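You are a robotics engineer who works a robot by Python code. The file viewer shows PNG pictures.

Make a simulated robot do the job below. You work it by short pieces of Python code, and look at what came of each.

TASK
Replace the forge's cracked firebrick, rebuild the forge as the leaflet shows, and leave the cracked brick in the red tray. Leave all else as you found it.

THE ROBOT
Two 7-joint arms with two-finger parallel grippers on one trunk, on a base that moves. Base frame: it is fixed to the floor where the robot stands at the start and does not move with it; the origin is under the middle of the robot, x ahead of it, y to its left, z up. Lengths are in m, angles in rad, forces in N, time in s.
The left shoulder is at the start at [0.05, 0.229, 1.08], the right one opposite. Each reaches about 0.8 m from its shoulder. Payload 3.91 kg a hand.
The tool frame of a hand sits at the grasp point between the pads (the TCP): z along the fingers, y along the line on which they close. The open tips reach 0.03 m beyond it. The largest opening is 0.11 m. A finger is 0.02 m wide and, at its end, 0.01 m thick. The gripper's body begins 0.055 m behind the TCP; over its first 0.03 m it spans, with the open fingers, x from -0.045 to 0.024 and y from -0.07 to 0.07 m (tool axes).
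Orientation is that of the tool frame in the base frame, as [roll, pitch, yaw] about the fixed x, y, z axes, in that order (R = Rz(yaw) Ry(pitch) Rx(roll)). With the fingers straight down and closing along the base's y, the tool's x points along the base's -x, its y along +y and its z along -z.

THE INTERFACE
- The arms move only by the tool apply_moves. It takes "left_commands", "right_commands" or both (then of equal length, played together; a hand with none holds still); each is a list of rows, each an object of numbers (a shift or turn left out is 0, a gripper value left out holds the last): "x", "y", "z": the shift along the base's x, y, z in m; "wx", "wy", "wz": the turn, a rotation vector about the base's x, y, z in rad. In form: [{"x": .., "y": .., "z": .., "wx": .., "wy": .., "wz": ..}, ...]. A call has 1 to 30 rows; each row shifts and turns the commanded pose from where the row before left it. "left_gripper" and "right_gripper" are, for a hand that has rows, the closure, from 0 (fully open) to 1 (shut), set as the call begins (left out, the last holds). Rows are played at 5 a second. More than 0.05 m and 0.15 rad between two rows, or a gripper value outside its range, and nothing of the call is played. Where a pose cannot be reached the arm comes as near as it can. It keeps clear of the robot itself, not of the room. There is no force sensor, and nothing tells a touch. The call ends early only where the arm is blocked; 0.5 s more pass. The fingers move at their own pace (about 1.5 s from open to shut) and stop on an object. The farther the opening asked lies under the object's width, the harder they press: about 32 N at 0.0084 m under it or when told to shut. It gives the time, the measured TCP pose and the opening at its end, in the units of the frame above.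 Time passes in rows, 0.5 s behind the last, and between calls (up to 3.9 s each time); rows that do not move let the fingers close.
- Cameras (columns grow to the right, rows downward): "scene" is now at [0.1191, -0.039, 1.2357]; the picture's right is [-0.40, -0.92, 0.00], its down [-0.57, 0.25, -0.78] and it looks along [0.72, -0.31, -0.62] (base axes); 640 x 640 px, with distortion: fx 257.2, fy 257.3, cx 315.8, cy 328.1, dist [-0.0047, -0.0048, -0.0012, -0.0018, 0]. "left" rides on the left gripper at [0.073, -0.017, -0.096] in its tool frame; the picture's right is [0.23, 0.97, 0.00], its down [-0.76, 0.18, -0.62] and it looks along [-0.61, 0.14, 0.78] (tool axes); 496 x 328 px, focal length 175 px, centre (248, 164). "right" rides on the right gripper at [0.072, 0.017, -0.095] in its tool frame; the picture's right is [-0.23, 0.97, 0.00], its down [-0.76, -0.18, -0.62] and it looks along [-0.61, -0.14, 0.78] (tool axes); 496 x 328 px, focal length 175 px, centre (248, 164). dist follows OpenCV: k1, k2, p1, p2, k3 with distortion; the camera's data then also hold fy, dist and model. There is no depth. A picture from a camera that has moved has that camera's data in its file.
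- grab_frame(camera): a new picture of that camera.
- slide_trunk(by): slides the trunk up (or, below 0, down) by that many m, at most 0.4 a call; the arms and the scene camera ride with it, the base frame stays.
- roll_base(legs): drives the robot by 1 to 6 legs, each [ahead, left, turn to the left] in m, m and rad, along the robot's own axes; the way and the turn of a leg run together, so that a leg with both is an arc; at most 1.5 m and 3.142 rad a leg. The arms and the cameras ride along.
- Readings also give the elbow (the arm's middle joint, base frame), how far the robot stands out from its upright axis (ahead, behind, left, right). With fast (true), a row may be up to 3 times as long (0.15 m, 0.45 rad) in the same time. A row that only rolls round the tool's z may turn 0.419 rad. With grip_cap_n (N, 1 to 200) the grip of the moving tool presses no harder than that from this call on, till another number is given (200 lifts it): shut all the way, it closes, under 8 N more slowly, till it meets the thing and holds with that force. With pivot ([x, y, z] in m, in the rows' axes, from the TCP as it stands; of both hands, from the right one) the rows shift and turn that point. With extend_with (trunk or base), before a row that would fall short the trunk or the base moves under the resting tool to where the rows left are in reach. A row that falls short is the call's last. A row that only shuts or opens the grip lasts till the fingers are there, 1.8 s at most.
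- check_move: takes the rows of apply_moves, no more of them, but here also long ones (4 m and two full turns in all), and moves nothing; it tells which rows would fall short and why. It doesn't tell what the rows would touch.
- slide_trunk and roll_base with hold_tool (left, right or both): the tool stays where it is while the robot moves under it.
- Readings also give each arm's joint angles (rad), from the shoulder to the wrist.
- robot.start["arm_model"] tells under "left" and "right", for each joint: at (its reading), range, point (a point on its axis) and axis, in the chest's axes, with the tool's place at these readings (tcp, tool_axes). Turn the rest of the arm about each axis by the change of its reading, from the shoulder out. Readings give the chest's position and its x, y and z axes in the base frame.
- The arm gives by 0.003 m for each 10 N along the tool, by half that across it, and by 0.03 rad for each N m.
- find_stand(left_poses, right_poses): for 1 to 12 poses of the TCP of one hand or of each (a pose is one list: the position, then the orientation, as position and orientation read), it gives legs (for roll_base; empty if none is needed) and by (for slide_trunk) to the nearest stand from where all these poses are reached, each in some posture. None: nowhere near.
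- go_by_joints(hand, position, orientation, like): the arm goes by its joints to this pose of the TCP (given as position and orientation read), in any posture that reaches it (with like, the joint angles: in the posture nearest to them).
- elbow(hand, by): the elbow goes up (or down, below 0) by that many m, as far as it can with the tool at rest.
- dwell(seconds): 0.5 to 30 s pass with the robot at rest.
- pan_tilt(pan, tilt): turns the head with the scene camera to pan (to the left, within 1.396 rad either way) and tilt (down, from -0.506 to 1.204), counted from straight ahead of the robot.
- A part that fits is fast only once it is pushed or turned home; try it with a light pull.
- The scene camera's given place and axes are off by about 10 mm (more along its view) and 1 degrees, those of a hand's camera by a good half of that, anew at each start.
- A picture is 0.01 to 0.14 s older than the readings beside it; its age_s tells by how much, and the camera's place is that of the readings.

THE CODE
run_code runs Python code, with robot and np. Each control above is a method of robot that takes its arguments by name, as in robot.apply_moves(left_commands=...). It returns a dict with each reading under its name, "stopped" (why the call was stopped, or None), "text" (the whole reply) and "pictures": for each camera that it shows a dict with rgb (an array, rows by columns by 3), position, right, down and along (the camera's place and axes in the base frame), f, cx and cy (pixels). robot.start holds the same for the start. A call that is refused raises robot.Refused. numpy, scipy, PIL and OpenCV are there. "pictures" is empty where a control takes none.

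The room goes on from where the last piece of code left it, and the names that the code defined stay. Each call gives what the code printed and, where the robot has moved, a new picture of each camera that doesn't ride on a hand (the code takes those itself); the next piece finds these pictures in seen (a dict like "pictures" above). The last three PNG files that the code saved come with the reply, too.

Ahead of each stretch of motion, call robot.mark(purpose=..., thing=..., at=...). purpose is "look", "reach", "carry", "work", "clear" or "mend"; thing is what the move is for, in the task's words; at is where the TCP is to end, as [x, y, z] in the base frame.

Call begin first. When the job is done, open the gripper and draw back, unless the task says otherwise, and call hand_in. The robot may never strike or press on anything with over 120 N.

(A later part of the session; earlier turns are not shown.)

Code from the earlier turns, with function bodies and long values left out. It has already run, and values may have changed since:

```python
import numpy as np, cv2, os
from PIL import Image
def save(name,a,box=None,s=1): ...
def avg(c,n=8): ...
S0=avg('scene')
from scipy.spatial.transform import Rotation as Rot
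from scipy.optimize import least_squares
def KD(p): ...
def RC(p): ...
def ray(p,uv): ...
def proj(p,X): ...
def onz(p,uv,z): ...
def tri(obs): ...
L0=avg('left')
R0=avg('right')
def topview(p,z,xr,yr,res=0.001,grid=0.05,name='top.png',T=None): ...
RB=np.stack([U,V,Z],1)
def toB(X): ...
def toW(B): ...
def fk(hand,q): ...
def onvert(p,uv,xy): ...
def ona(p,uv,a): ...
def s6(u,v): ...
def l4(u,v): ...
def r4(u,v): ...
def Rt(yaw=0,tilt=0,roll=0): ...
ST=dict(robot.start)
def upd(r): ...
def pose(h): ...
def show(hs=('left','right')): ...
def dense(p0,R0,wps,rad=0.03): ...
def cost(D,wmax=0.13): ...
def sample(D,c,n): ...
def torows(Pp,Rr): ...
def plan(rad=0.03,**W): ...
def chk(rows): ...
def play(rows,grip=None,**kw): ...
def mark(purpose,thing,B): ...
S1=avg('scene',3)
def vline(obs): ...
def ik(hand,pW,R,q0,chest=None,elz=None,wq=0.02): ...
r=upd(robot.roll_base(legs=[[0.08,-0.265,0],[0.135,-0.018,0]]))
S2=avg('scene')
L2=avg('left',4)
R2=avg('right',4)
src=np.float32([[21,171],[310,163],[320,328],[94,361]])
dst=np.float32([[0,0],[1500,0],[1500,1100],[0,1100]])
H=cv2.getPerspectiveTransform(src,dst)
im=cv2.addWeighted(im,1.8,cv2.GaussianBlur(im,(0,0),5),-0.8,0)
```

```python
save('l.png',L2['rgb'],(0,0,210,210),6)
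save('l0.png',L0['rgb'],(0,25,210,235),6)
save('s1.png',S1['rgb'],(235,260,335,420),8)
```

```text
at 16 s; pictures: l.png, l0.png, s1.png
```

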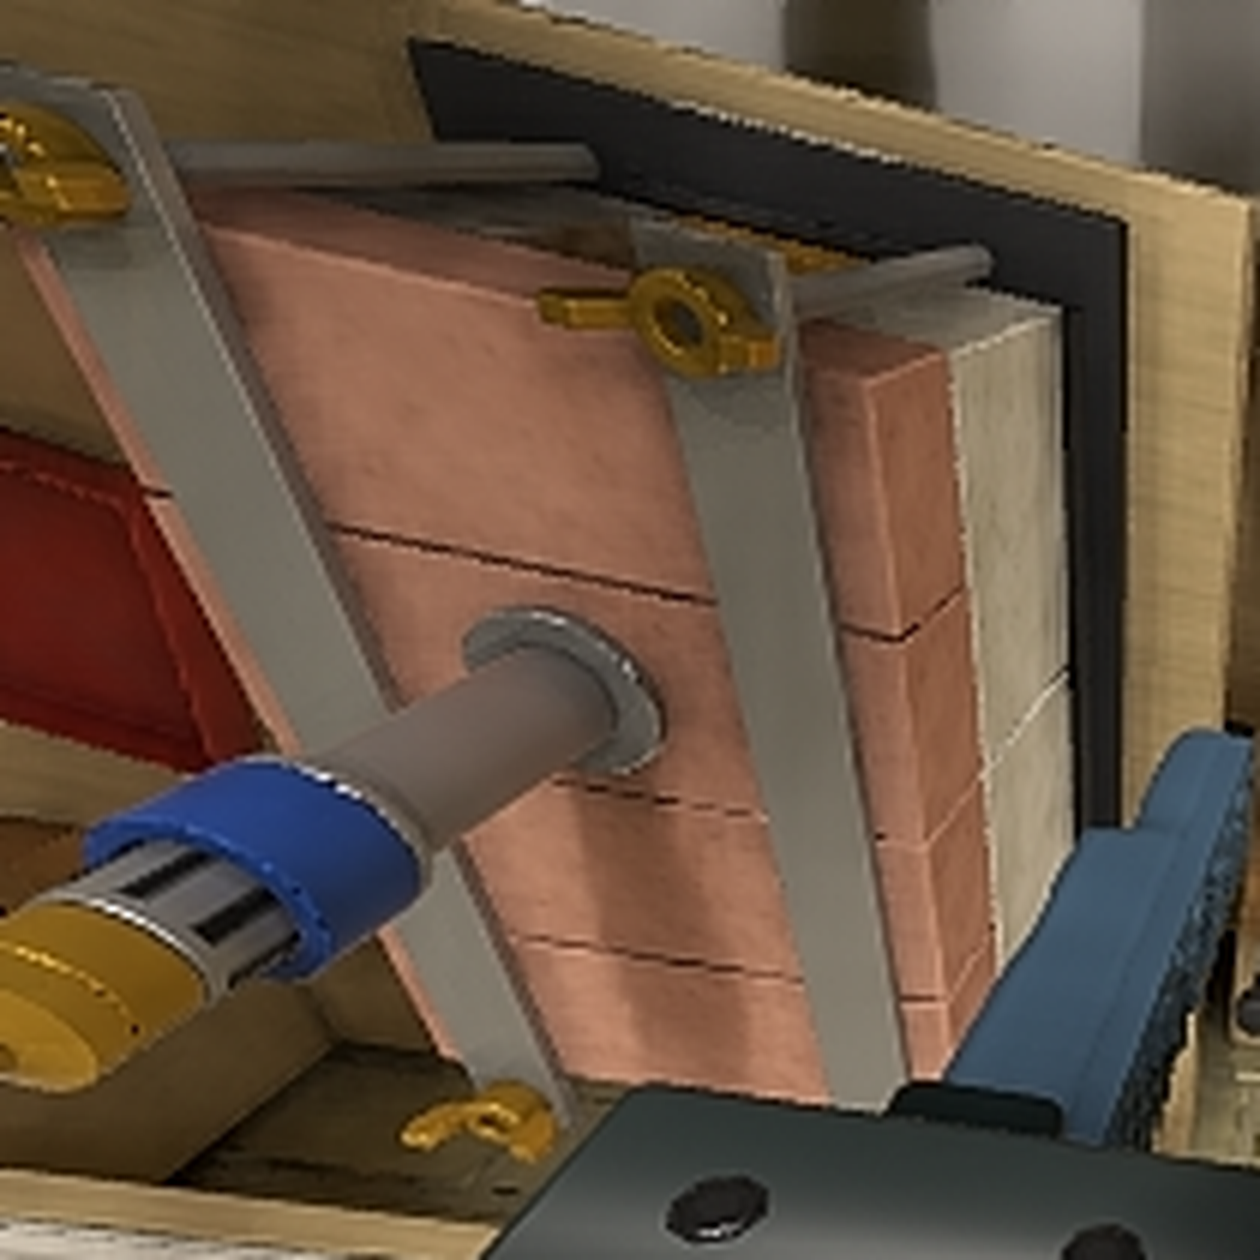

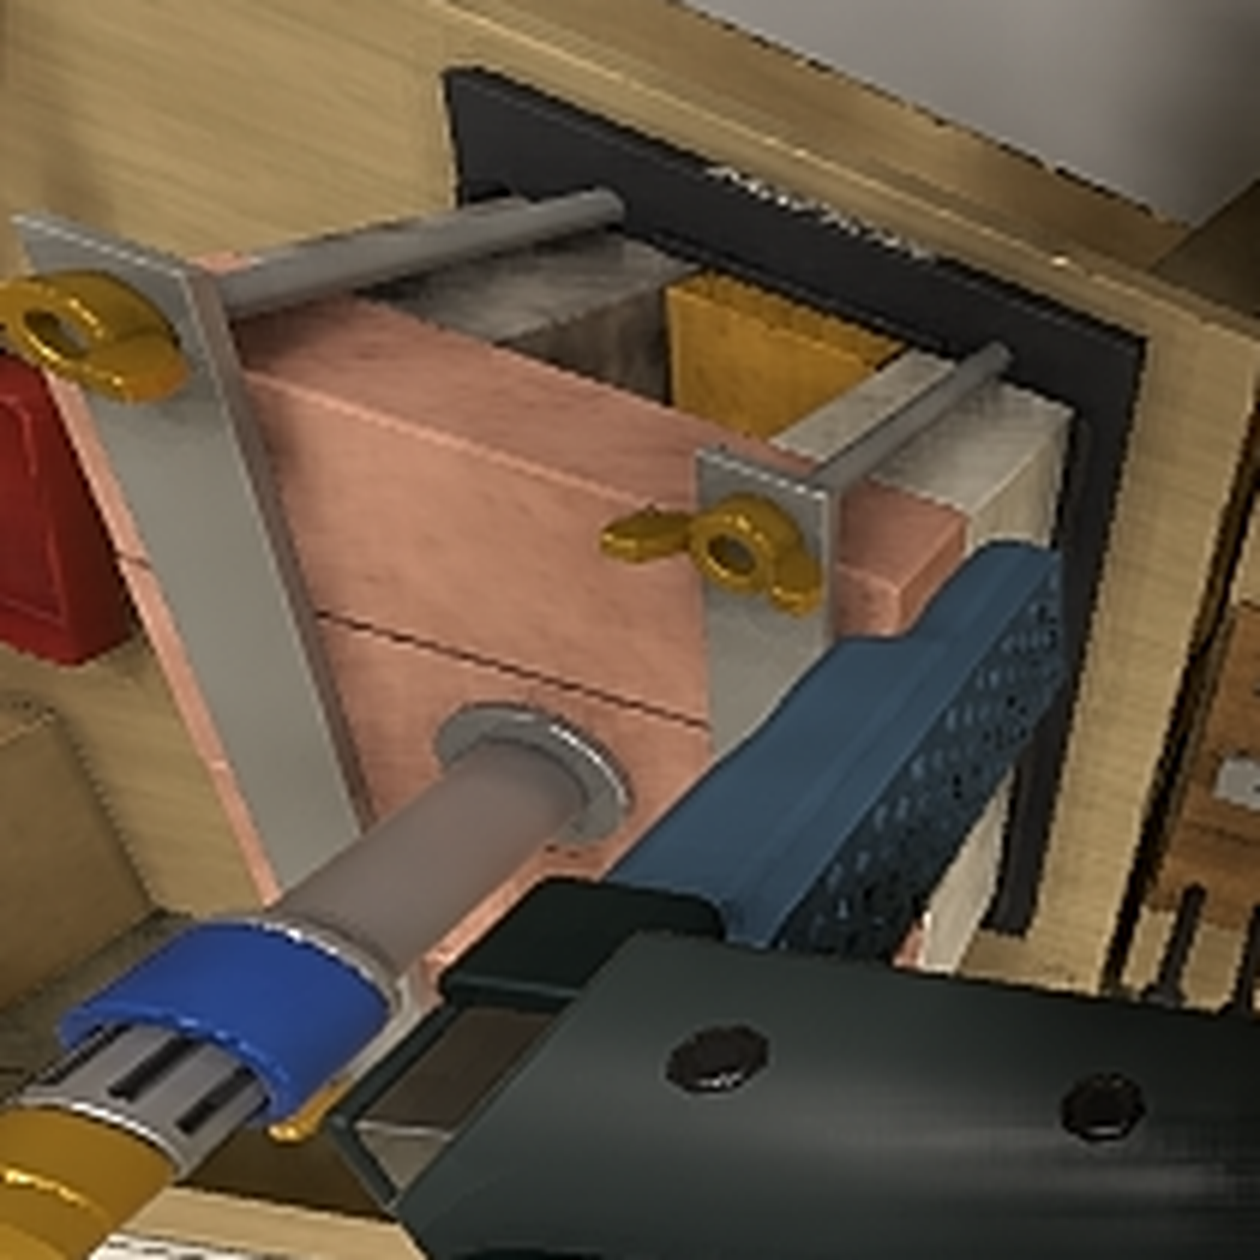

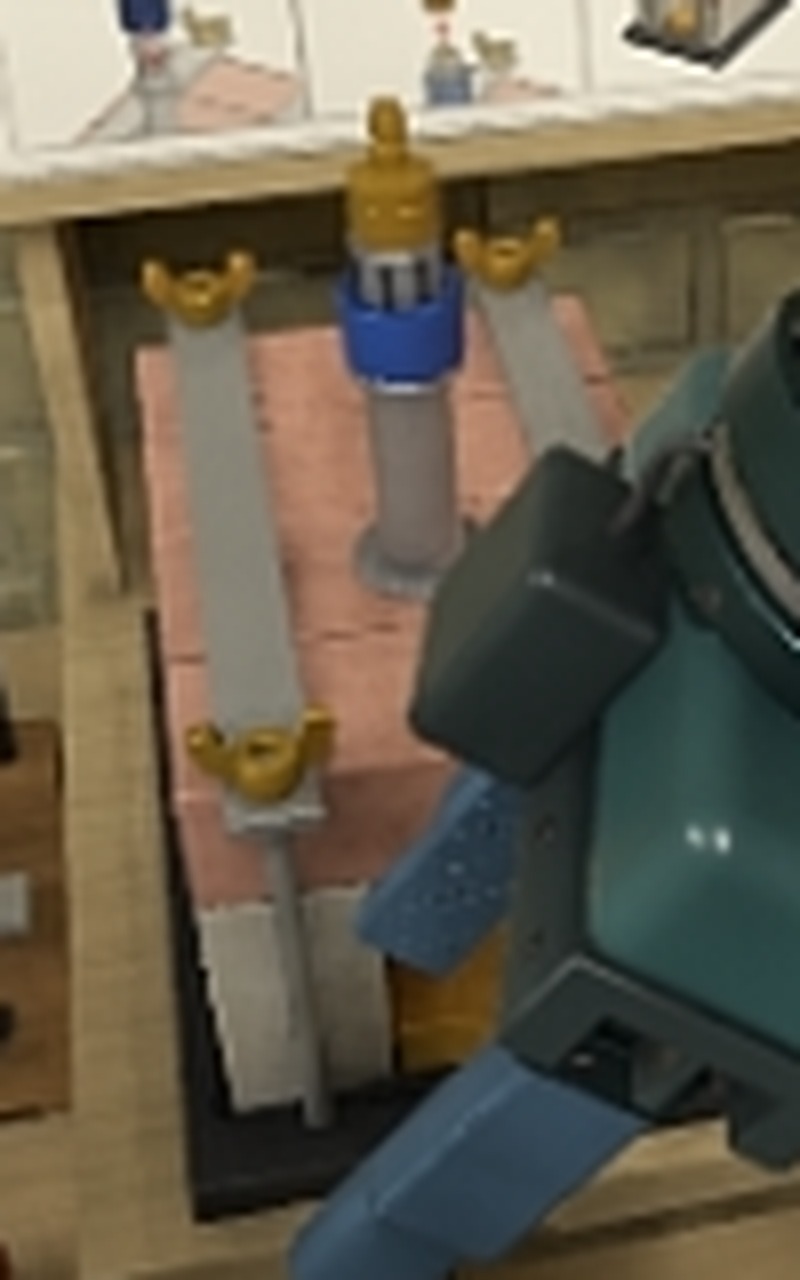

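```python
def crop(x0,y0,s): return lambda u,v:(x0+u/s,y0+v/s)
VIEWS=dict(S0=('scene',S0),S1=('scene',S1),S2=('scene',S2),L0=('left',L0),L2=('left',L2),R0=('right',R0),R2=('right',R2))
OBS=[]
def add(view,c,d,w=1.):
    for k,uv in d.items(): OBS.append((view,k,np.array(c(*uv)),w))
add('S2',crop(40,350,5),dict(nFL=(170,945),nFR=(680,822),nBL=(483,152),nBR=(793,99),r4R=(869,138),r0R=(813,800),r1R=(831,575),r2R=(843,396),r3R=(857,255),bLR=(738,890),bLRi=(633,913),bLL=(114,1042),bLLi=(243,1015),pFR=(975,1037),pFL=(297,1207),pBR=(975,287),jet=(303,213),fl=(551,530),q0R=(853,845)))
add('R2',crop(160,0,6),dict(r4R=(250,778),r0R=(1035,510),r1R=(793,583),r2R=(577,657),r3R=(400,725),q4R=(230,652),q3R=(380,592),q2R=(550,518),q1R=(758,427),q0R=(998,328),pBR=(98,388)))
add('L2',crop(0,0,6),dict(nFL=(677,322),r0L=(868,380),r1L=(902,637),r2L=(926,843),r3L=(946,1000),q0L=(948,350),q1L=(964,592),q2L=(981,778),r1R=(143,490),bLRi=(108,90),bLLi=(632,215),bLL=(772,257),pFR=(409,42),pFL=(1122,226),fl=(563,692),nBR=(490,1125),r4R=(441,1055)))
add('L0',crop(0,25,6),dict(nFL=(730,548),nFR=(57,335),r0L=(901,590),q0L=(965,515),r1R=(120,556),r2R=(211,763),bLR=(15,217),bLRi=(187,275),bLLi=(698,455),bLL=(830,498),pFR=(443,76),pFL=(1143,348),fl=(532,775),pBL=(1028,936)))
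add('S1',crop(235,260,8),dict(nFL=(262,748),nBL=(198,281),nBR=(506,250),r4L=(137,348),r4R=(578,294),r0L=(175,803),r1L=(166,660),q0L=(198,908),bLL=(228,822),bLLi=(325,810),jet=(385,103)))
add('S0',crop(220,205,6),dict(nFL=(251,652),nFR=(598,603),r4L=(158,393),r4R=(518,357),r0L=(178,697),r0R=(662,633),q0L=(197,800),q0R=(657,742),r1R=(617,547),bLL=(220,715),bLLi=(298,706),bLRi=(568,663),bLR=(640,655),pFL=(198,1048),pFR=(705,962),jet=(355,105),fl=(387,529)))
add('R0',crop(280,100,4),dict(nFR=(488,484),nFL=(845,468),bLRi=(515,428),bLLi=(792,414),pFL=(605,165)),0.7)
G0=dict(ca=0.66,cb=-0.069,psi=0,zr=0.937,W=0.08,pitch=0.057,hr=0.043,ra=0.121,rb=0.0565,bw=0.0125,bl=0.132,bt=0.005,zn=0.954,pa=0.14,pb=0.1,zp=0.795,zj=1.09,zf=0.941)
def fpt(k,g):
    s=dict(L=1,R=-1,F=-1,B=1)
    if k[0]=='n': x=[s[k[1]]*g['ra'],s[k[2]]*g['rb'],g['zn']]
    elif k[0]=='r': x=[(int(k[1])-2)*g['pitch'],s[k[2]]*g['W'],g['zr']]
    elif k[0]=='q': x=[(int(k[1])-2)*g['pitch'],s[k[2]]*g['W'],g['zr']-g['hr']]
    elif k[0]=='b': x=[-g['bl'],s[k[2]]*(g['rb']+(-g['bw'] if k[-1]=='i' else g['bw'])),g['zr']+g['bt']]
    elif k[0]=='p': x=[s[k[1]]*g['pa'],s[k[2]]*g['pb'],g['zp']]
    elif k=='jet': x=[-g['pitch']/2,0,g['zj']]
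    elif k=='fl': x=[-g['pitch']/2,0,g['zf']]
    return F2B(x,g)
def F2B(x,g=None):
    g=g or G;c,s_=np.cos(g['psi']),np.sin(g['psi'])
    return np.array([g['ca']+c*x[0]-s_*x[1],g['cb']+s_*x[0]+c*x[1],x[2]])
CAL={c:np.zeros(6) for c in['scene','left','right']}
def corr(p,e,e2=None):
    q=dict(p);M=RC(p);u_,_,vt=np.linalg.svd(M);M=u_@vt
    e=e if e2 is None else e+e2
    q['position']=np.array(p['position'])+M.T@e[:3];M2=Rot.from_rotvec(e[3:]).as_matrix().T@M
    q['right'],q['down'],q['along']=M2;return q
FREE={}   # free points (bench frame)
FIX={}    # points known in the bench frame (finger marks)
def ba(verbose=True):
    global G,CAL,CV,FREE
    gk=list(G0);vk=list(VIEWS);fkeys=list(FREE)
    x0=np.r_[[G0[k] for k in gk],np.zeros(18),np.zeros(6*len(vk)),np.array([FREE[k] for k in fkeys]).ravel()]
    def un(x):
        g=dict(zip(gk,x));i=len(gk);cal={c:x[i+6*j:i+6*j+6] for j,c in enumerate(['scene','left','right'])};i+=18
        ev={v:x[i+6*j:i+6*j+6] for j,v in enumerate(vk)};i+=6*len(vk)
        return g,cal,ev,{k:x[i+3*j:i+3*j+3] for j,k in enumerate(fkeys)}
    def f(x,det=False):
        g,cal,ev,fr=un(x);res=[];dd=[]
        for v in vk:
            ob=[o for o in OBS if o[0]==v]
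            if not ob: continue
            cv_=corr(VIEWS[v][1],cal[VIEWS[v][0]],ev[v])
            X=np.array([toW(fr[o[1]] if o[1] in fr else FIX[o[1]] if o[1] in FIX else fpt(o[1],g)) for o in ob])
            e=proj(cv_,X)-np.array([o[2] for o in ob]);res.append((e*np.array([o[3] for o in ob])[:,None]/0.5).ravel())
            dd+=[(v,o[1],ee.round(1)) for o,ee in zip(ob,e)]
        if det: return dd
        for c in cal: res.append(cal[c]/(np.array([.006,.006,.01,.012,.012,.012])*(1 if c=='scene' else .6)))
        for v in vk: res.append(ev[v]/np.array([.0006]*3+[.002]*3))
        res.append([(g[k]-G0[k])/0.02 for k in gk]);res.append([(fr[k][j]-FREE[k][j])/0.2 for k in fkeys for j in range(3)])
        return np.concatenate(res)
    s=least_squares(f,x0,loss='soft_l1',f_scale=2.,x_scale=0.01)
    G,CAL,ev,FREE=un(s.x);CV={v:corr(VIEWS[v][1],CAL[VIEWS[v][0]],ev[v]) for v in vk}
    sd=np.sqrt(np.diag(np.linalg.pinv(s.jac.T@s.jac)))
    dd=f(s.x,True)
    if verbose:
        print({k:(round(float(G[k]),4),round(float(sd[i]),4)) for i,k in enumerate(gk)});print(CAL)
        print('rms',np.sqrt(np.mean([d[2]**2 for d in dd])),[d for d in dd if np.abs(d[2]).max()>1.0])
        print({k:v.round(4) for k,v in FREE.items()})
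ba()
```

```text
{'ca': (0.653, 0.0019), 'cb': (-0.0634, 0.0017), 'psi': (0.0083, 0.0033), 'zr': (0.9498, 0.0026), 'W': (0.079, 0.0003), 'pitch': (0.0573, 0.0003), 'hr': (0.0417, 0.0005), 'ra': (0.1215, 0.0005), 'rb': (0.0545, 0.0002), 'bw': (0.0123, 0.0002), 'bl': (0.134, 0.0006), 'bt': (0.0062, 0.0004), 'zn': (0.9687, 0.0025), 'pa': (0.1384, 0.0006), 'pb': (0.0947, 0.0005), 'zp': (0.8142, 0.0029), 'zj': (1.1007, 0.0025), 'zf': (0.9545, 0.0026)}
{'scene': array([-0.0028, -0.0019,  0.0024,  0.0148, -0.0039, -0.0064]), 'left': array([ 0.0031,  0.0006, -0.0071,  0.0027,  0.0053,  0.0063]), 'right': array([ 0.0026, -0.0016, -0.0139,  0.0018,  0.0007,  0.0049])}
rms 0.4823479806820851 [('S0', 'q0R', array([ 0. , -1.5])), ('S2', 'r0R', array([-0.5, -1.3])), ('S2', 'bLLi', array([-1.2, -0.2])), ('S2', 'pFR', array([-0.3, -2.7])), ('L0', 'nFL', array([0.3, 1.2])), ('R2', 'r0R', array([ 0.5, -2.4]))]
{}
at 16 s; pictures: none, as the robot has not moved
```

```python
def TP(pos,eul): return np.array(pos),Rot.from_euler('xyz',eul)
HP=dict(L0=(TP([0.4781,0.0412,1.0698],[-3.141,0.001,-3.139]),0.1098),R0=(TP([0.3458,-0.3794,0.9948],[3.141,0.001,3.141]),0.1101),
 L2=(pose('left'),0.0596),R2=(pose('right'),0.0603))
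def finger_lines(tp,gap):
    p,R=tp;Ls=[]
    for s in(1,-1):
        c=lambda x,y,z:toB(p+R.apply([x,s*(gap/2+y),z]))
        Ls.append([c(.01,0,-.04),c(.01,0,.03),c(-.01,0,.03),c(-.01,0,-.04)])
        Ls.append([c(.01,0,.03),c(.01,.01,.03),c(.01,.01,.01)])
    return Ls
def over(cam,box,s,lines=(),pts=(),name=None,gain=1,col=(0,255,0)):
    a=np.clip(cam['rgb'].astype(float)*gain,0,255).astype(np.uint8)
    im=np.array(Image.fromarray(a).crop(box).resize((int((box[2]-box[0])*s),int((box[3]-box[1])*s)),Image.LANCZOS))
    for Ln in lines:
        Ln=np.array(Ln);uv=(proj(cam,toW(Ln))-box[:2])*s-0.5
        if np.abs(uv).max()<2e4: cv2.polylines(im,[(uv*16).round().astype(np.int32)],False,col,1,cv2.LINE_AA,4)
    for X in pts:
        uv=(proj(cam,toW(X))[0]-box[:2])*s-0.5;cv2.drawMarker(im,tuple(int(round(x)) for x in uv),(255,0,255),cv2.MARKER_CROSS,9,1)
    if name: Image.fromarray(im).save(name)
    return im
a=over(CV['L0'],(110,100,380,220),5,finger_lines(*HP['L0']),gain=1.5);b=over(CV['L2'],(110,100,380,220),5,finger_lines(*HP['L2']),gain=1.5);save('l.png',np.vstack([a,b]))
a=over(CV['R0'],(110,105,380,225),5,finger_lines(*HP['R0']),gain=1.5);b=over(CV['R2'],(110,105,380,225),5,finger_lines(*HP['R2']),gain=1.5);save('r.png',np.vstack([a,b]))
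a=over(CV['S0'],(70,240,220,330),6,finger_lines(*HP['L0']));b=over(CV['S0'],(400,270,550,360),6,finger_lines(*HP['R0']));c=over(CV['S2'],(250,340,400,430),6,finger_lines(*HP['R2']));save('s.png',np.vstack([a,b,c]))
```

```text
at 16 s; pictures: l.png, r.png, s.png
```

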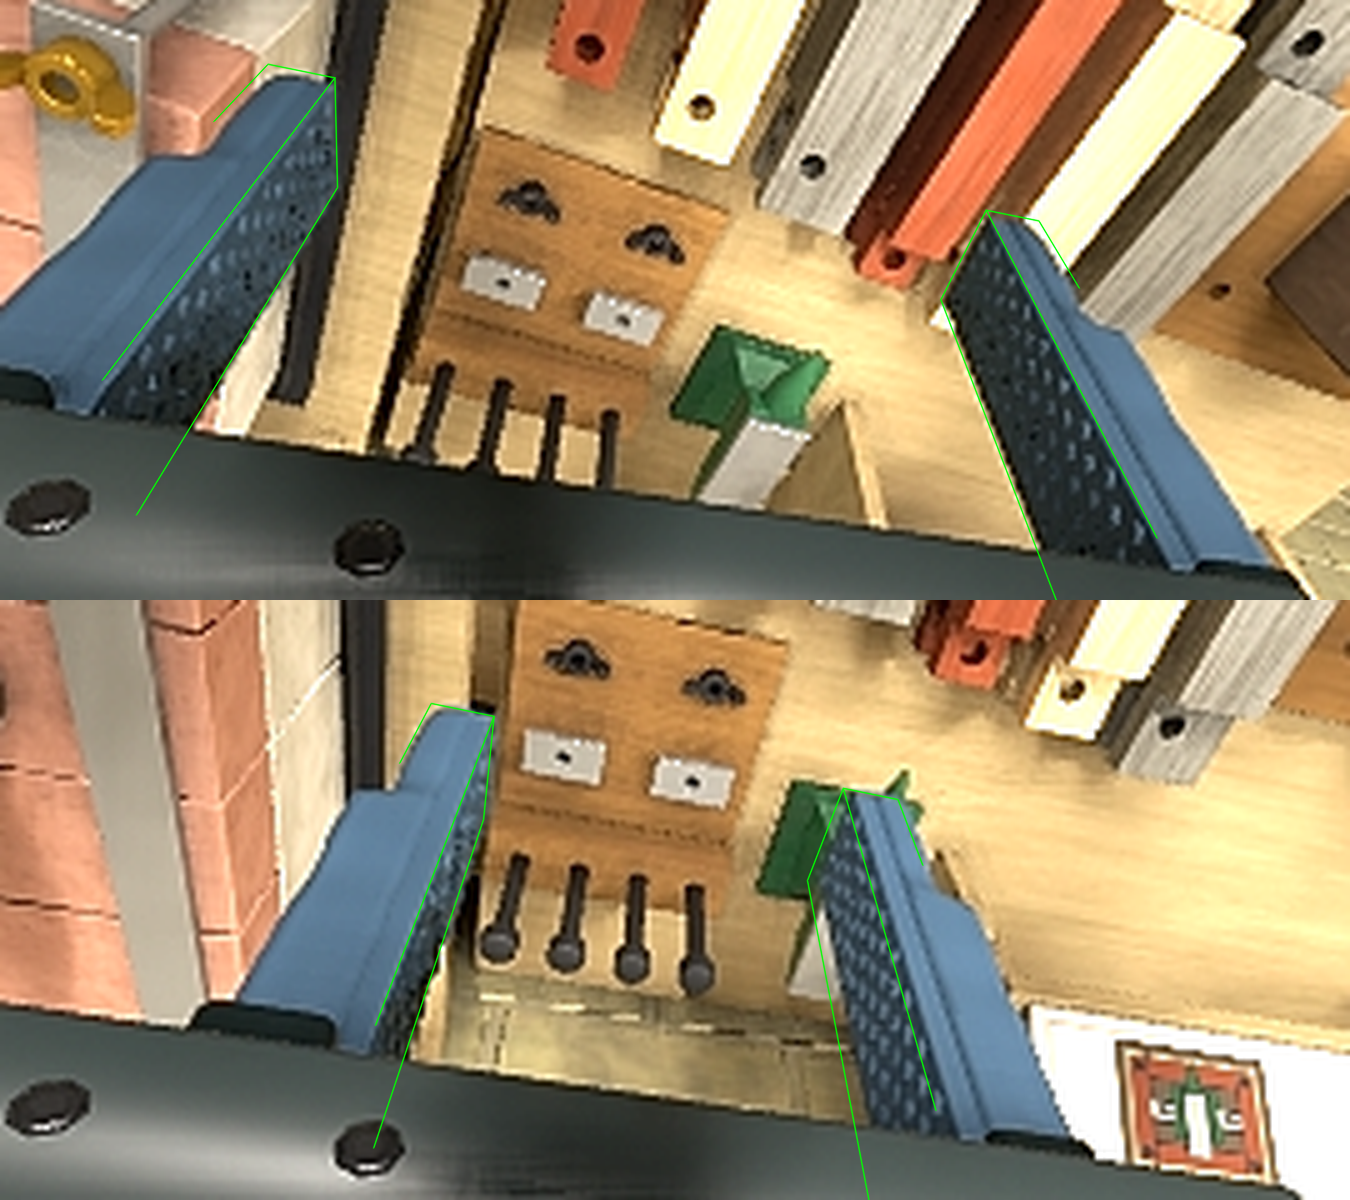

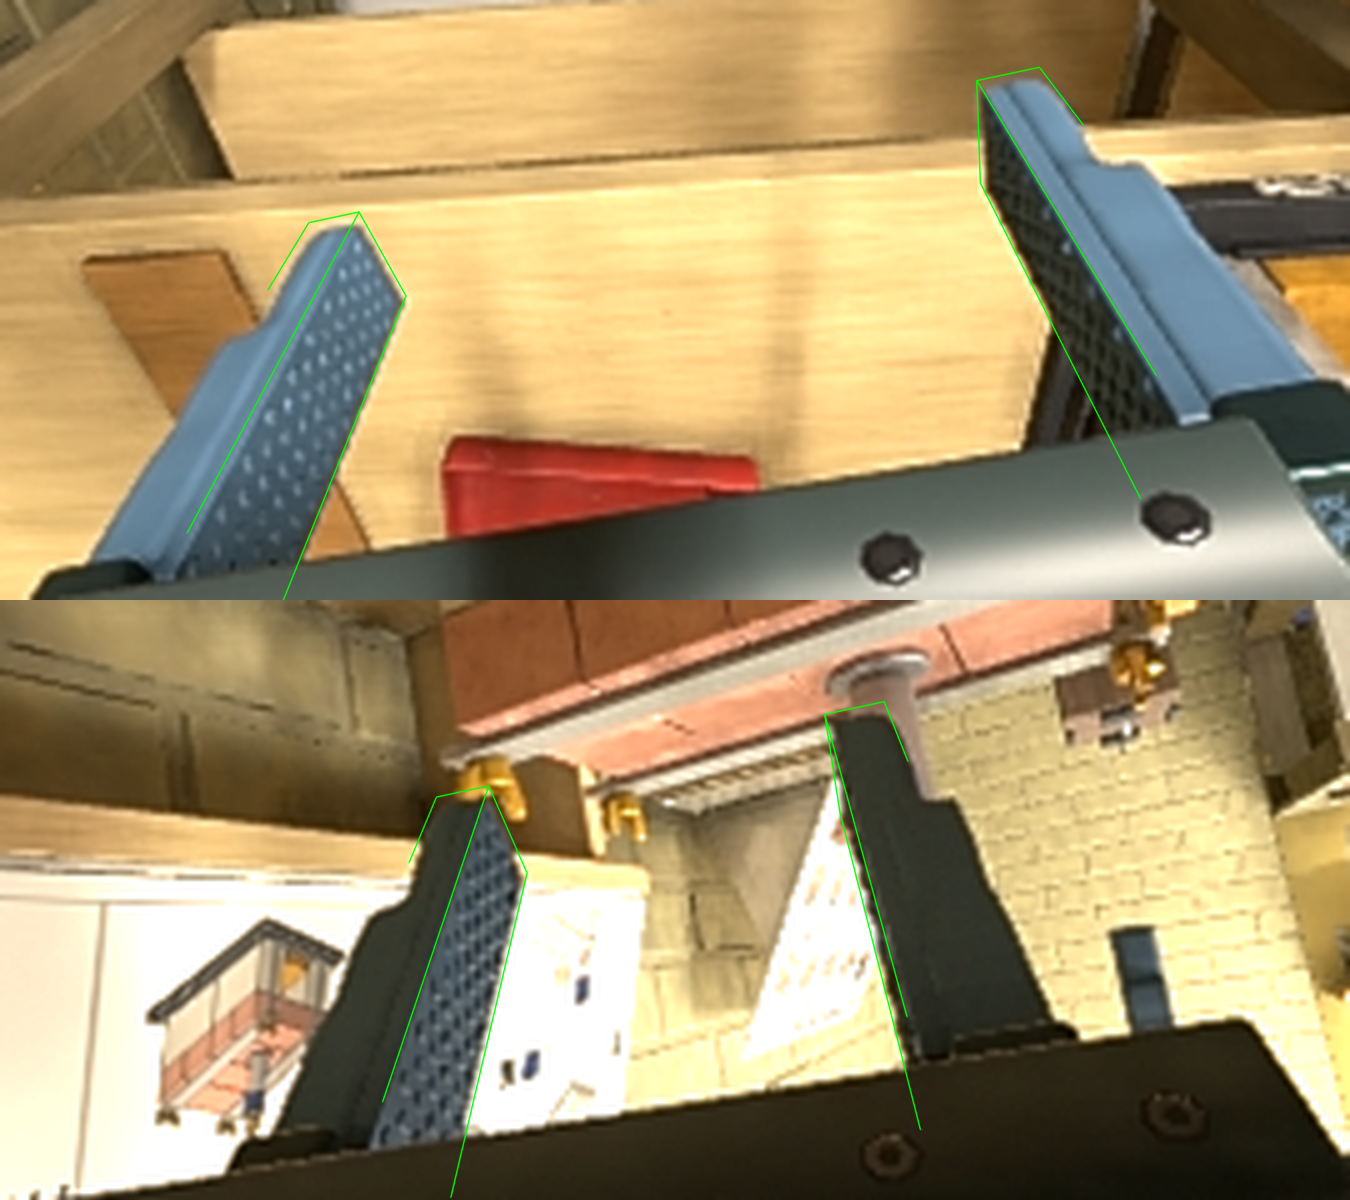

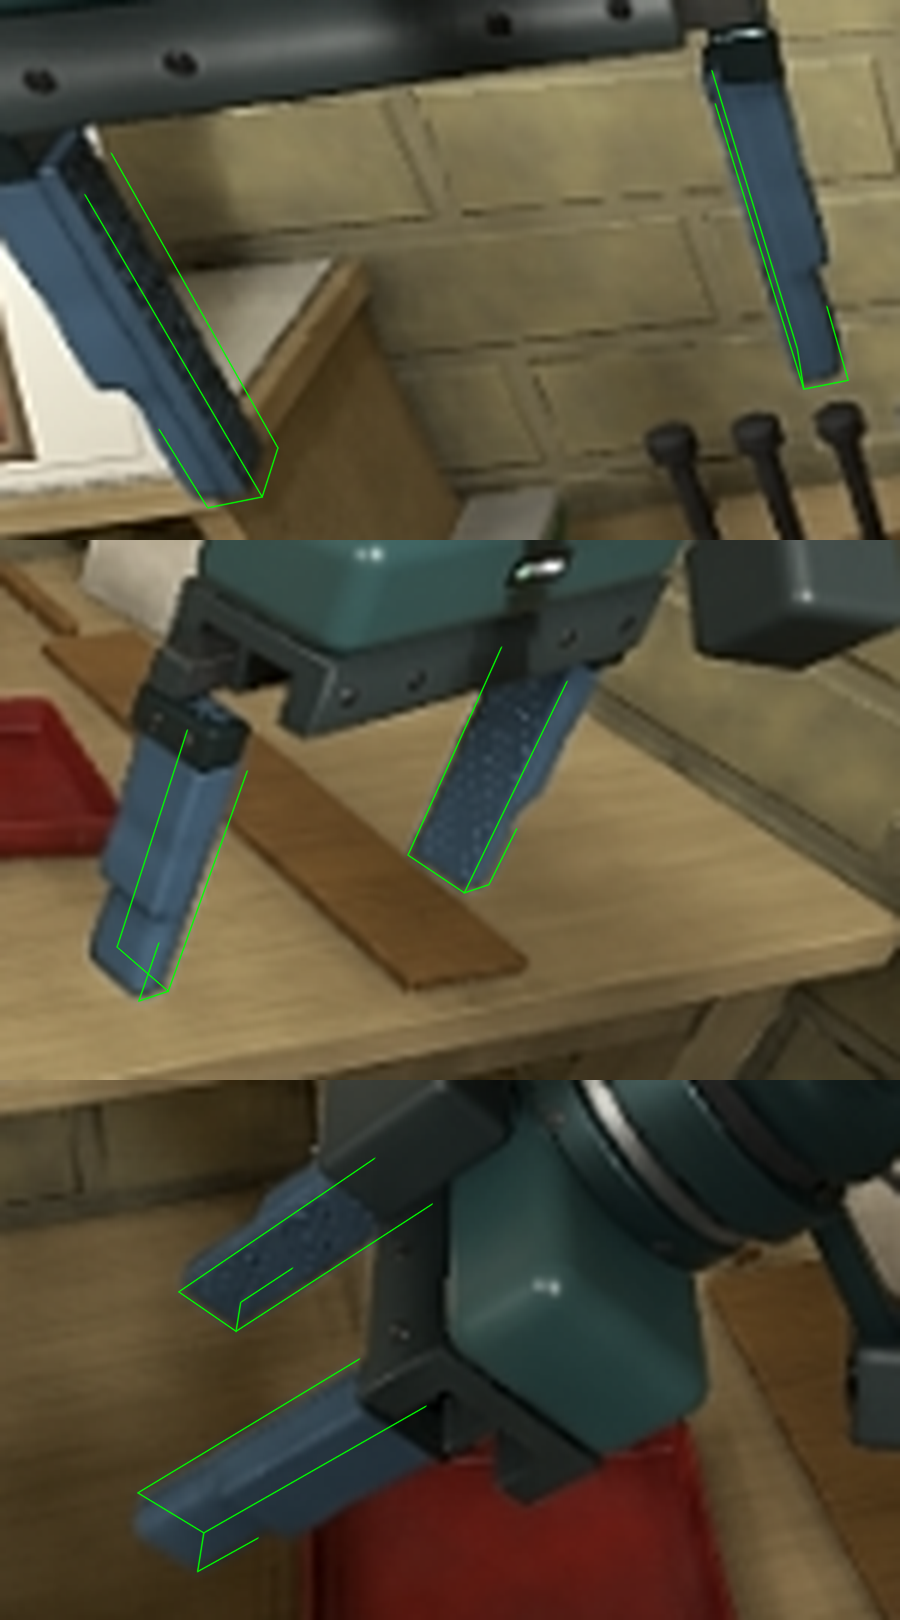

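```python
def addf(view,c,hp,name,d,w=0.7):
    (p,R),gap=hp
    for (sy,sx),uv in d.items():
        k='T%s%d%d'%(name,sy,sx);FIX[k]=toB(p+R.apply([sx*0.0096,sy*gap/2,0.0297]));add(view,c,{k:uv},w)
addf('L0',crop(110,100,5),HP['L0'],'L0',{(-1,1):(333,84),(-1,-1):(335,188),(1,1):(989,215),(1,-1):(946,303)})
addf('L2',crop(110,100,5),HP['L2'],'L2',{(-1,1):(493,120),(1,1):(845,193),(1,-1):(812,283)})
addf('R0',crop(110,105,5),HP['R0'],'R0',{(-1,1):(358,226),(-1,-1):(404,303),(1,1):(981,91),(1,-1):(984,190)})
addf('R2',crop(110,105,5),HP['R2'],'R2',{(-1,1):(487,200),(-1,-1):(522,278),(1,1):(831,122)})
addf('S0',crop(70,240,6),HP['L0'],'L0',{(1,1):(252,492),(1,-1):(266,445),(-1,1):(805,383)})
addf('S0',crop(400,270,6),HP['R0'],'R0',{(-1,1):(465,350),(-1,-1):(410,314)})
addf('S2',crop(250,340,6),HP['R2'],'R2',{(-1,-1):(180,207),(-1,1):(236,247)})
OBS[:]=[o for o in OBS if (o[0],o[1]) not in [('S2','pFR'),('R2','r0R')]]
# other things
FREE.update(shL=np.array([.83,.06,.98]),shR=np.array([.83,-.4,.98]),lfTL=np.array([.93,.05,1.28]),lfTR=np.array([.93,-.39,1.28]),lfBL=np.array([.83,.05,.98]),slat1=np.array([.52,-.53,.79]),tabFL=np.array([.5,.06,.79]),tabFR=np.array([.5,-.78,.79]))
I=crop(0,0,1)
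add('S0',crop(195,90,6),dict(shL=(172,950),shR=(1128,872),lfTL=(31,56),lfTR=(1121,85),lfBL=(192,942)))
add('S2',crop(40,350,5),dict(shL=(250,62),lfBL=(275,53)));add('S2',I,dict(lfTL=(21,171),lfTR=(310,163),slat1=(433,496.5),tabFL=(77,611)),0.6)
add('S0',crop(340,230,5),dict(slat1=(640,572),tabFR=(1057,522)));add('S0',crop(220,205,6),dict(tabFL=(105,1135)),0.5)
add('S1',crop(400,240,4),dict(slat1=(222,526),tabFR=(530,482)));add('S1',I,dict(lfTL=(211.5,154),lfTR=(376,152.5),shR=(378,269)),0.5)
add('R0',crop(110,105,5),dict(slat1=(221,252)));add('L2',crop(0,0,6),dict(tabFL=(1250,203)),0.6)
ba()
save('a.png',S0['rgb'],(350,245,450,330),12)
```

```text
{'ca': (0.6531, 0.0005), 'cb': (-0.0637, 0.0004), 'psi': (0.0075, 0.0017), 'zr': (0.9485, 0.0006), 'W': (0.079, 0.0002), 'pitch': (0.0572, 0.0002), 'hr': (0.0412, 0.0005), 'ra': (0.1212, 0.0003), 'rb': (0.0544, 0.0001), 'bw': (0.0122, 0.0002), 'bl': (0.1338, 0.0003), 'bt': (0.0062, 0.0004), 'zn': (0.9673, 0.0006), 'pa': (0.1379, 0.0004), 'pb': (0.0946, 0.0004), 'zp': (0.8133, 0.001), 'zj': (1.0992, 0.0007), 'zf': (0.9532, 0.0008)}
{'scene': array([-0.0036, -0.0011,  0.0039,  0.0145, -0.0024, -0.0062]), 'left': array([ 0.0029, -0.0001, -0.0056,  0.0024,  0.0042,  0.0067]), 'right': array([ 0.0025, -0.0032, -0.0127,  0.0012, -0.0007,  0.0078])}
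rms 0.3763037039572429 [('S0', 'q0R', array([ 0.1, -1.5])), ('S2', 'r0R', array([-0.4, -1.4])), ('S2', 'bLLi', array([-1.3, -0.2])), ('L0', 'nFL', array([0.3, 1.2]))]
{'shL': array([0.8047, 0.0642, 0.9982]), 'shR': array([ 0.7862, -0.3633,  1.0055]), 'lfTL': array([0.8992, 0.0563, 1.2884]), 'lfTR': array([ 0.9056, -0.3676,  1.2885]), 'lfBL': array([0.8054, 0.0554, 1.0003]), 'slat1': array([ 0.5185, -0.5097,  0.8037]), 'tabFL': array([0.5016, 0.064 , 0.794 ]), 'tabFR': array([ 0.5033, -0.7632,  0.8022])}
at 16 s; pictures: a.png
```

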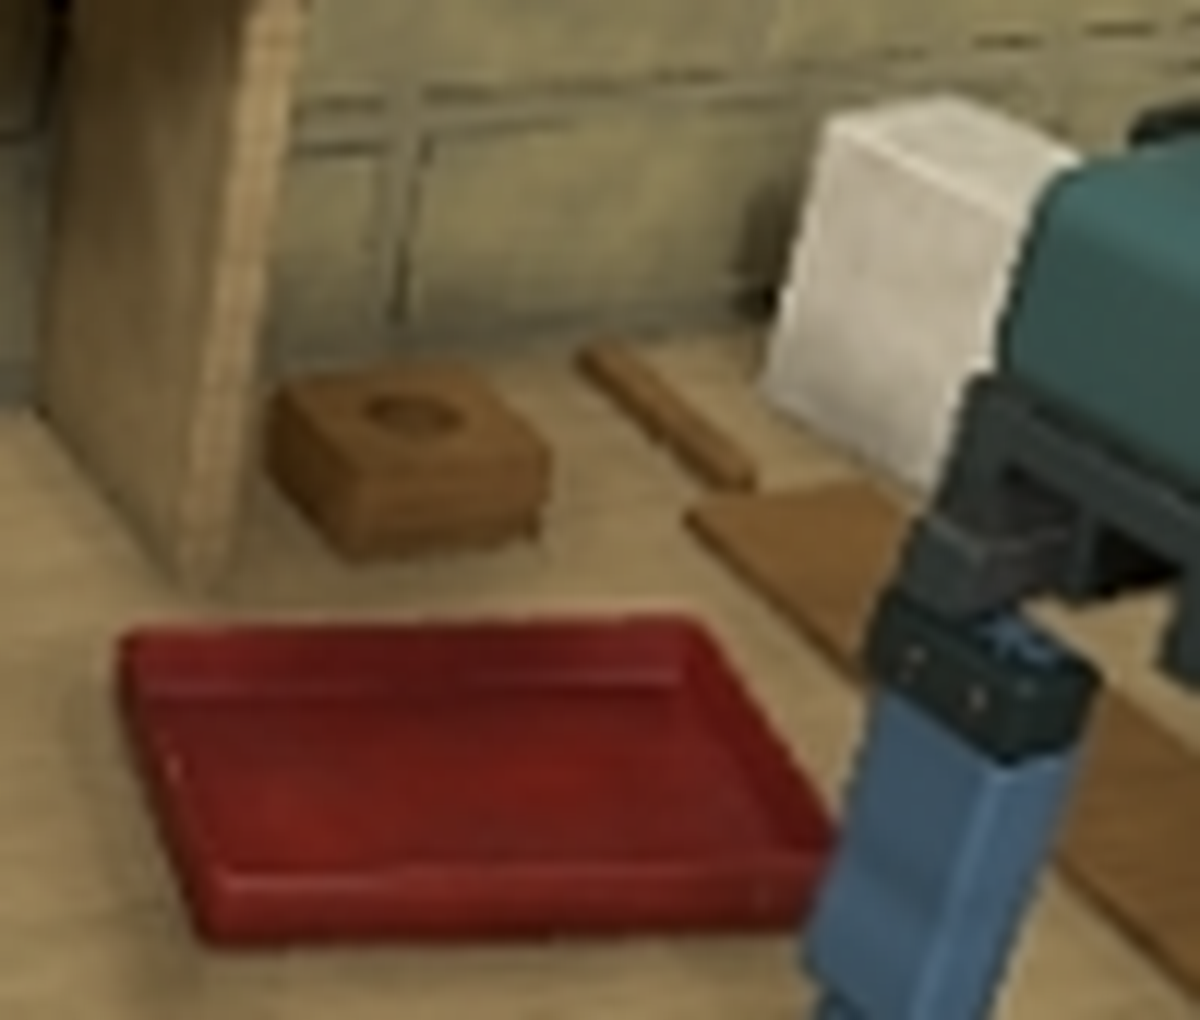

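```python
ZB=0.799
c=crop(350,245,12);C=CV['S0']
def bz(C,uv,z): return toB(onz(C,uv,z))
f0=bz(C,c(345,562),ZB);print('stand foot',f0,bz(C,c(540,533),ZB),bz(C,c(268,462),ZB))
zt=onvert(C,c(355,478),toW(f0)[:2])[2];print('top z',zt)
print([bz(C,c(*uv),zt) for uv in [(355,478),(552,450),(470,362),(272,385),(415,412),(367,412),(463,412)]])
print('tray',[bz(C,c(*uv),ZB+0.02) for uv in [(215,878),(850,850),(700,615),(118,635)]],bz(C,c(205,945),ZB))
print('tray S2',[bz(CV['S2'],uv,ZB+0.02) for uv in [(302,447),(375,442)]])
f0=bz(C,c(762,388),ZB);print('spare foot',f0,bz(C,c(925,497),ZB));zt=onvert(C,c(828,120),toW(f0)[:2])[2];print(zt,bz(C,c(950,93),zt))
print('spare S1',[bz(CV['S1'],crop(400,240,4)(*uv),ZB) for uv in [(112,303),(155,293)]])
print('slat',[bz(C,c(*uv),ZB+0.004) for uv in [(686,513),(868,480)]],[bz(CV['S1'],crop(400,240,4)(*uv),ZB+0.004) for uv in [(222,526),(293,513)]])
print('stick',[bz(C,c(*uv),ZB+0.006) for uv in [(600,350),(740,478)]],'panel',bz(C,c(205,597),ZB),bz(C,c(38,410),ZB))
BUR=F2B([-G['pitch']/2,0,0.99]);RBUR=Rt(1.3,1.05);print(BUR)
zb=RB.T@RBUR.as_matrix()[:,2]
pre=BUR-0.055*zb
rows=plan(right=[(pre,RBUR)]);print(chk(rows))
```

```text
stand foot [ 0.8293 -0.4036  0.799 ] [ 0.8323 -0.4659  0.799 ] [ 0.8905 -0.4064  0.799 ]
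top z 0.8254812919818884
[array([ 0.8298, -0.4026,  0.8255]), array([ 0.8328, -0.4644,  0.8255]), array([ 0.8897, -0.4669,  0.8255]), array([ 0.8887, -0.403 ,  0.8255]), array([ 0.8633, -0.4366,  0.8255]), array([ 0.8664, -0.423 ,  0.8255]), array([ 0.8602, -0.4503,  0.8255])]
tray [array([ 0.6661, -0.2939,  0.819 ]), array([ 0.6427, -0.4453,  0.819 ]), array([ 0.7497, -0.4659,  0.819 ]), array([ 0.7747, -0.3117,  0.819 ])] [ 0.6668 -0.2944  0.799 ]
tray S2 [array([ 0.6581, -0.2926,  0.819 ]), array([ 0.6337, -0.443 ,  0.819 ])]
spare foot [ 0.9018 -0.5777  0.799 ] [ 0.8266 -0.5876  0.799 ]
0.8857699561847358 [ 0.9133 -0.6251  0.8858]
spare S1 [array([ 0.7851, -0.5944,  0.799 ]), array([ 0.7905, -0.6428,  0.799 ])]
slat [array([ 0.8271, -0.5088,  0.803 ]), array([ 0.8333, -0.5717,  0.803 ])] [array([ 0.5187, -0.5107,  0.803 ]), array([ 0.5177, -0.5682,  0.803 ])]
stick [array([ 0.9266, -0.5336,  0.805 ]), array([ 0.8396, -0.5328,  0.805 ])] panel [ 0.8198 -0.3571  0.799 ] [ 0.9382 -0.3506  0.799 ]
[ 0.6245 -0.0639  0.99  ]
every row is in reach
at 16 s; pictures: scene
```

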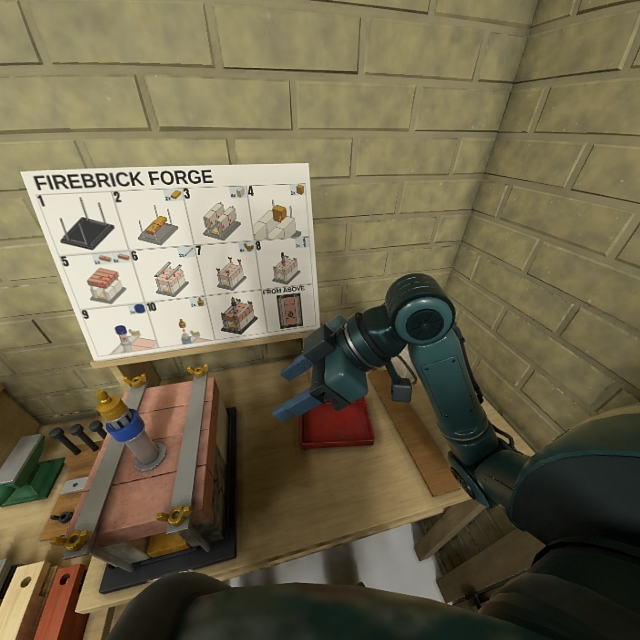

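```python
def snap(c,name=None,n=3):
    p=avg(c,n);q=corr(p,CAL[c])
    if name: VIEWS[name]=(c,p);CV[name]=q
    if c!='scene' and name: HP[name]=(pose(c),ST[c+'_finger_gap'])
    return q
def circ(c,r,n=32): t=np.linspace(0,2*np.pi,n+1);return np.array(c)+np.stack([r*np.cos(t),r*np.sin(t),0*t],1)
def forge_lines():
    Ls=[]
    for i in range(5): Ls.append([fpt(k%i,G) for k in('q%dL','r%dL','r%dR','q%dR')])
    for s in'LR': Ls+=[[fpt('r0'+s,G),fpt('r4'+s,G)],[fpt('q0'+s,G),fpt('q4'+s,G)]]
    for k in('nFL','nFR','nBL','nBR'): Ls.append(circ(fpt(k,G),0.0045))
    return Ls
mark('reach','burner',BUR)
r=play(rows);show(['right'])
C=snap('right','R3')
bl=[circ([BUR[0],BUR[1],z],r_) for z,r_ in[(G['zf'],0.02),(0.99,0.0125)]]
over(C,(100,0,420,220),4,forge_lines()+bl+finger_lines(*HP['R3']),name='r.png',gain=1.3);
```

```text
right B [ 0.6108 -0.1102  1.0161] z [ 0.227  0.834 -0.503] yaw 1.303 gap 0.0603 elbB [ 0.484 -0.464  0.898] q [0.382, 0.129, -0.691, 2.264, 0.607, -1.377, -0.061]
t 17.6 stopped None chest [ 0.2619 -0.241   1.1793]
at 18 s; pictures: scene, r.png
```

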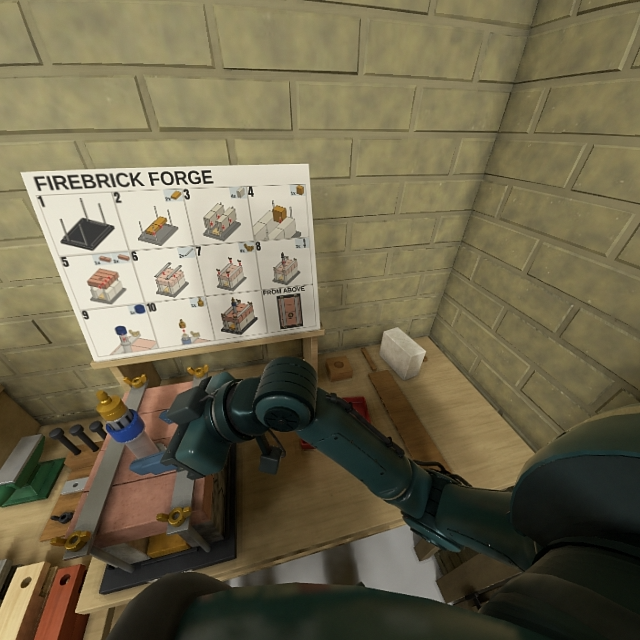

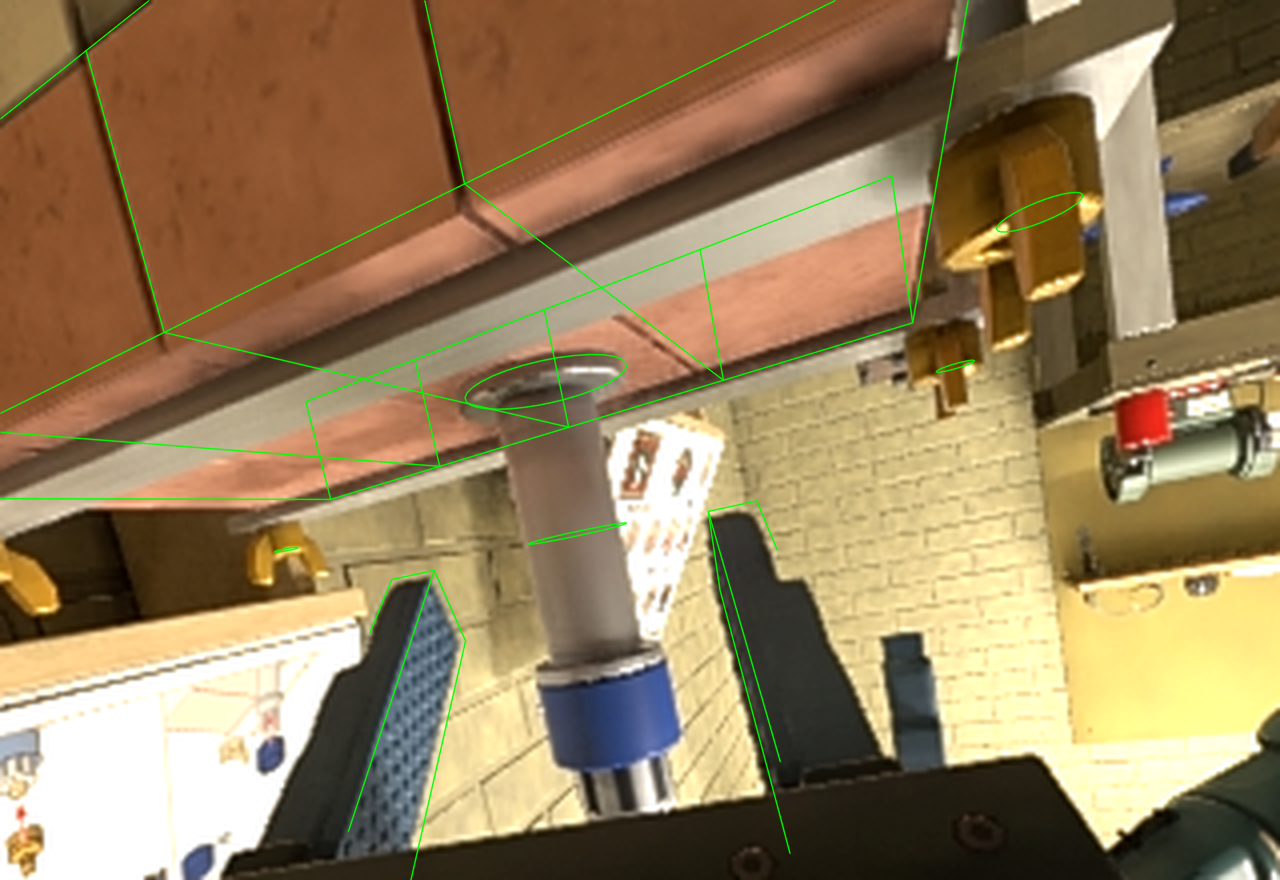

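```python
S3=snap('scene','S3',5)
add('R3',crop(100,0,4),dict(r1R=(462,200),r2R=(164,350),q2R=(84,53),fl=(545,390),nFR=(1022,233),nFL=(943,378)),0.6)
add('S3',crop(40,350,5),dict(nFL=(170,945),nFR=(680,822),nBL=(483,152),jet=(303,213)))
ba()
BUR=F2B([-G['pitch']/2,0,0.991]);print(BUR)
r=play(plan(right=[(BUR,RBUR,0.02)]));show(['right'])
C=snap('right','R4')
bl=[circ([BUR[0],BUR[1],z],r_) for z,r_ in[(G['zf'],0.02),(0.99,0.0125)]]
over(C,(100,0,420,220),4,bl+finger_lines(*HP['R4']),name='r.png',gain=1.3);
save('a.png',S3['rgb'],(290,315,450,460),8)
```

```text
{'ca': (0.6529, 0.0005), 'cb': (-0.0636, 0.0004), 'psi': (0.0069, 0.0016), 'zr': (0.9491, 0.0005), 'W': (0.0789, 0.0002), 'pitch': (0.0571, 0.0002), 'hr': (0.0418, 0.0004), 'ra': (0.121, 0.0003), 'rb': (0.0544, 0.0001), 'bw': (0.0122, 0.0002), 'bl': (0.1337, 0.0003), 'bt': (0.006, 0.0003), 'zn': (0.9679, 0.0005), 'pa': (0.1378, 0.0004), 'pb': (0.0945, 0.0004), 'zp': (0.8139, 0.0009), 'zj': (1.0995, 0.0006), 'zf': (0.9536, 0.0007)}
{'scene': array([-0.0037, -0.0008,  0.0037,  0.0152, -0.0024, -0.0062]), 'left': array([ 0.0031, -0.0001, -0.0057,  0.0019,  0.0035,  0.0065]), 'right': array([ 0.0027, -0.0037, -0.0134,  0.0001,  0.0009,  0.0076])}
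rms 0.4079079416840139 [('S0', 'q0R', array([ 0. , -1.3])), ('S2', 'r0R', array([-0.5, -1.3])), ('S2', 'bLLi', array([-1.3, -0.2])), ('L0', 'nFL', array([0.2, 1.4])), ('R3', 'r2R', array([-0.2, -1.7])), ('R3', 'q2R', array([0.1, 1.6])), ('R3', 'nFL', array([ 1.1, -1. ]))]
{'shL': array([0.8047, 0.0641, 0.9987]), 'shR': array([ 0.785 , -0.3627,  1.0064]), 'lfTL': array([0.8992, 0.0564, 1.2889]), 'lfTR': array([ 0.9047, -0.3673,  1.2891]), 'lfBL': array([0.8053, 0.0554, 1.0008]), 'slat1': array([ 0.5183, -0.5093,  0.8043]), 'tabFL': array([0.5017, 0.064 , 0.7945]), 'tabFR': array([ 0.5032, -0.7628,  0.8028])}
[ 0.6244 -0.0638  0.991 ]
right B [ 0.6226 -0.0645  0.9918] z [ 0.24   0.835 -0.495] yaw 1.295 gap 0.0603 elbB [ 0.481 -0.437  0.899] q [0.393, 0.051, -0.768, 2.091, 0.52, -1.253, -0.094]
t 19.1 stopped None chest [ 0.2618 -0.241   1.1793]
at 19 s; pictures: scene, r.png, a.png
```

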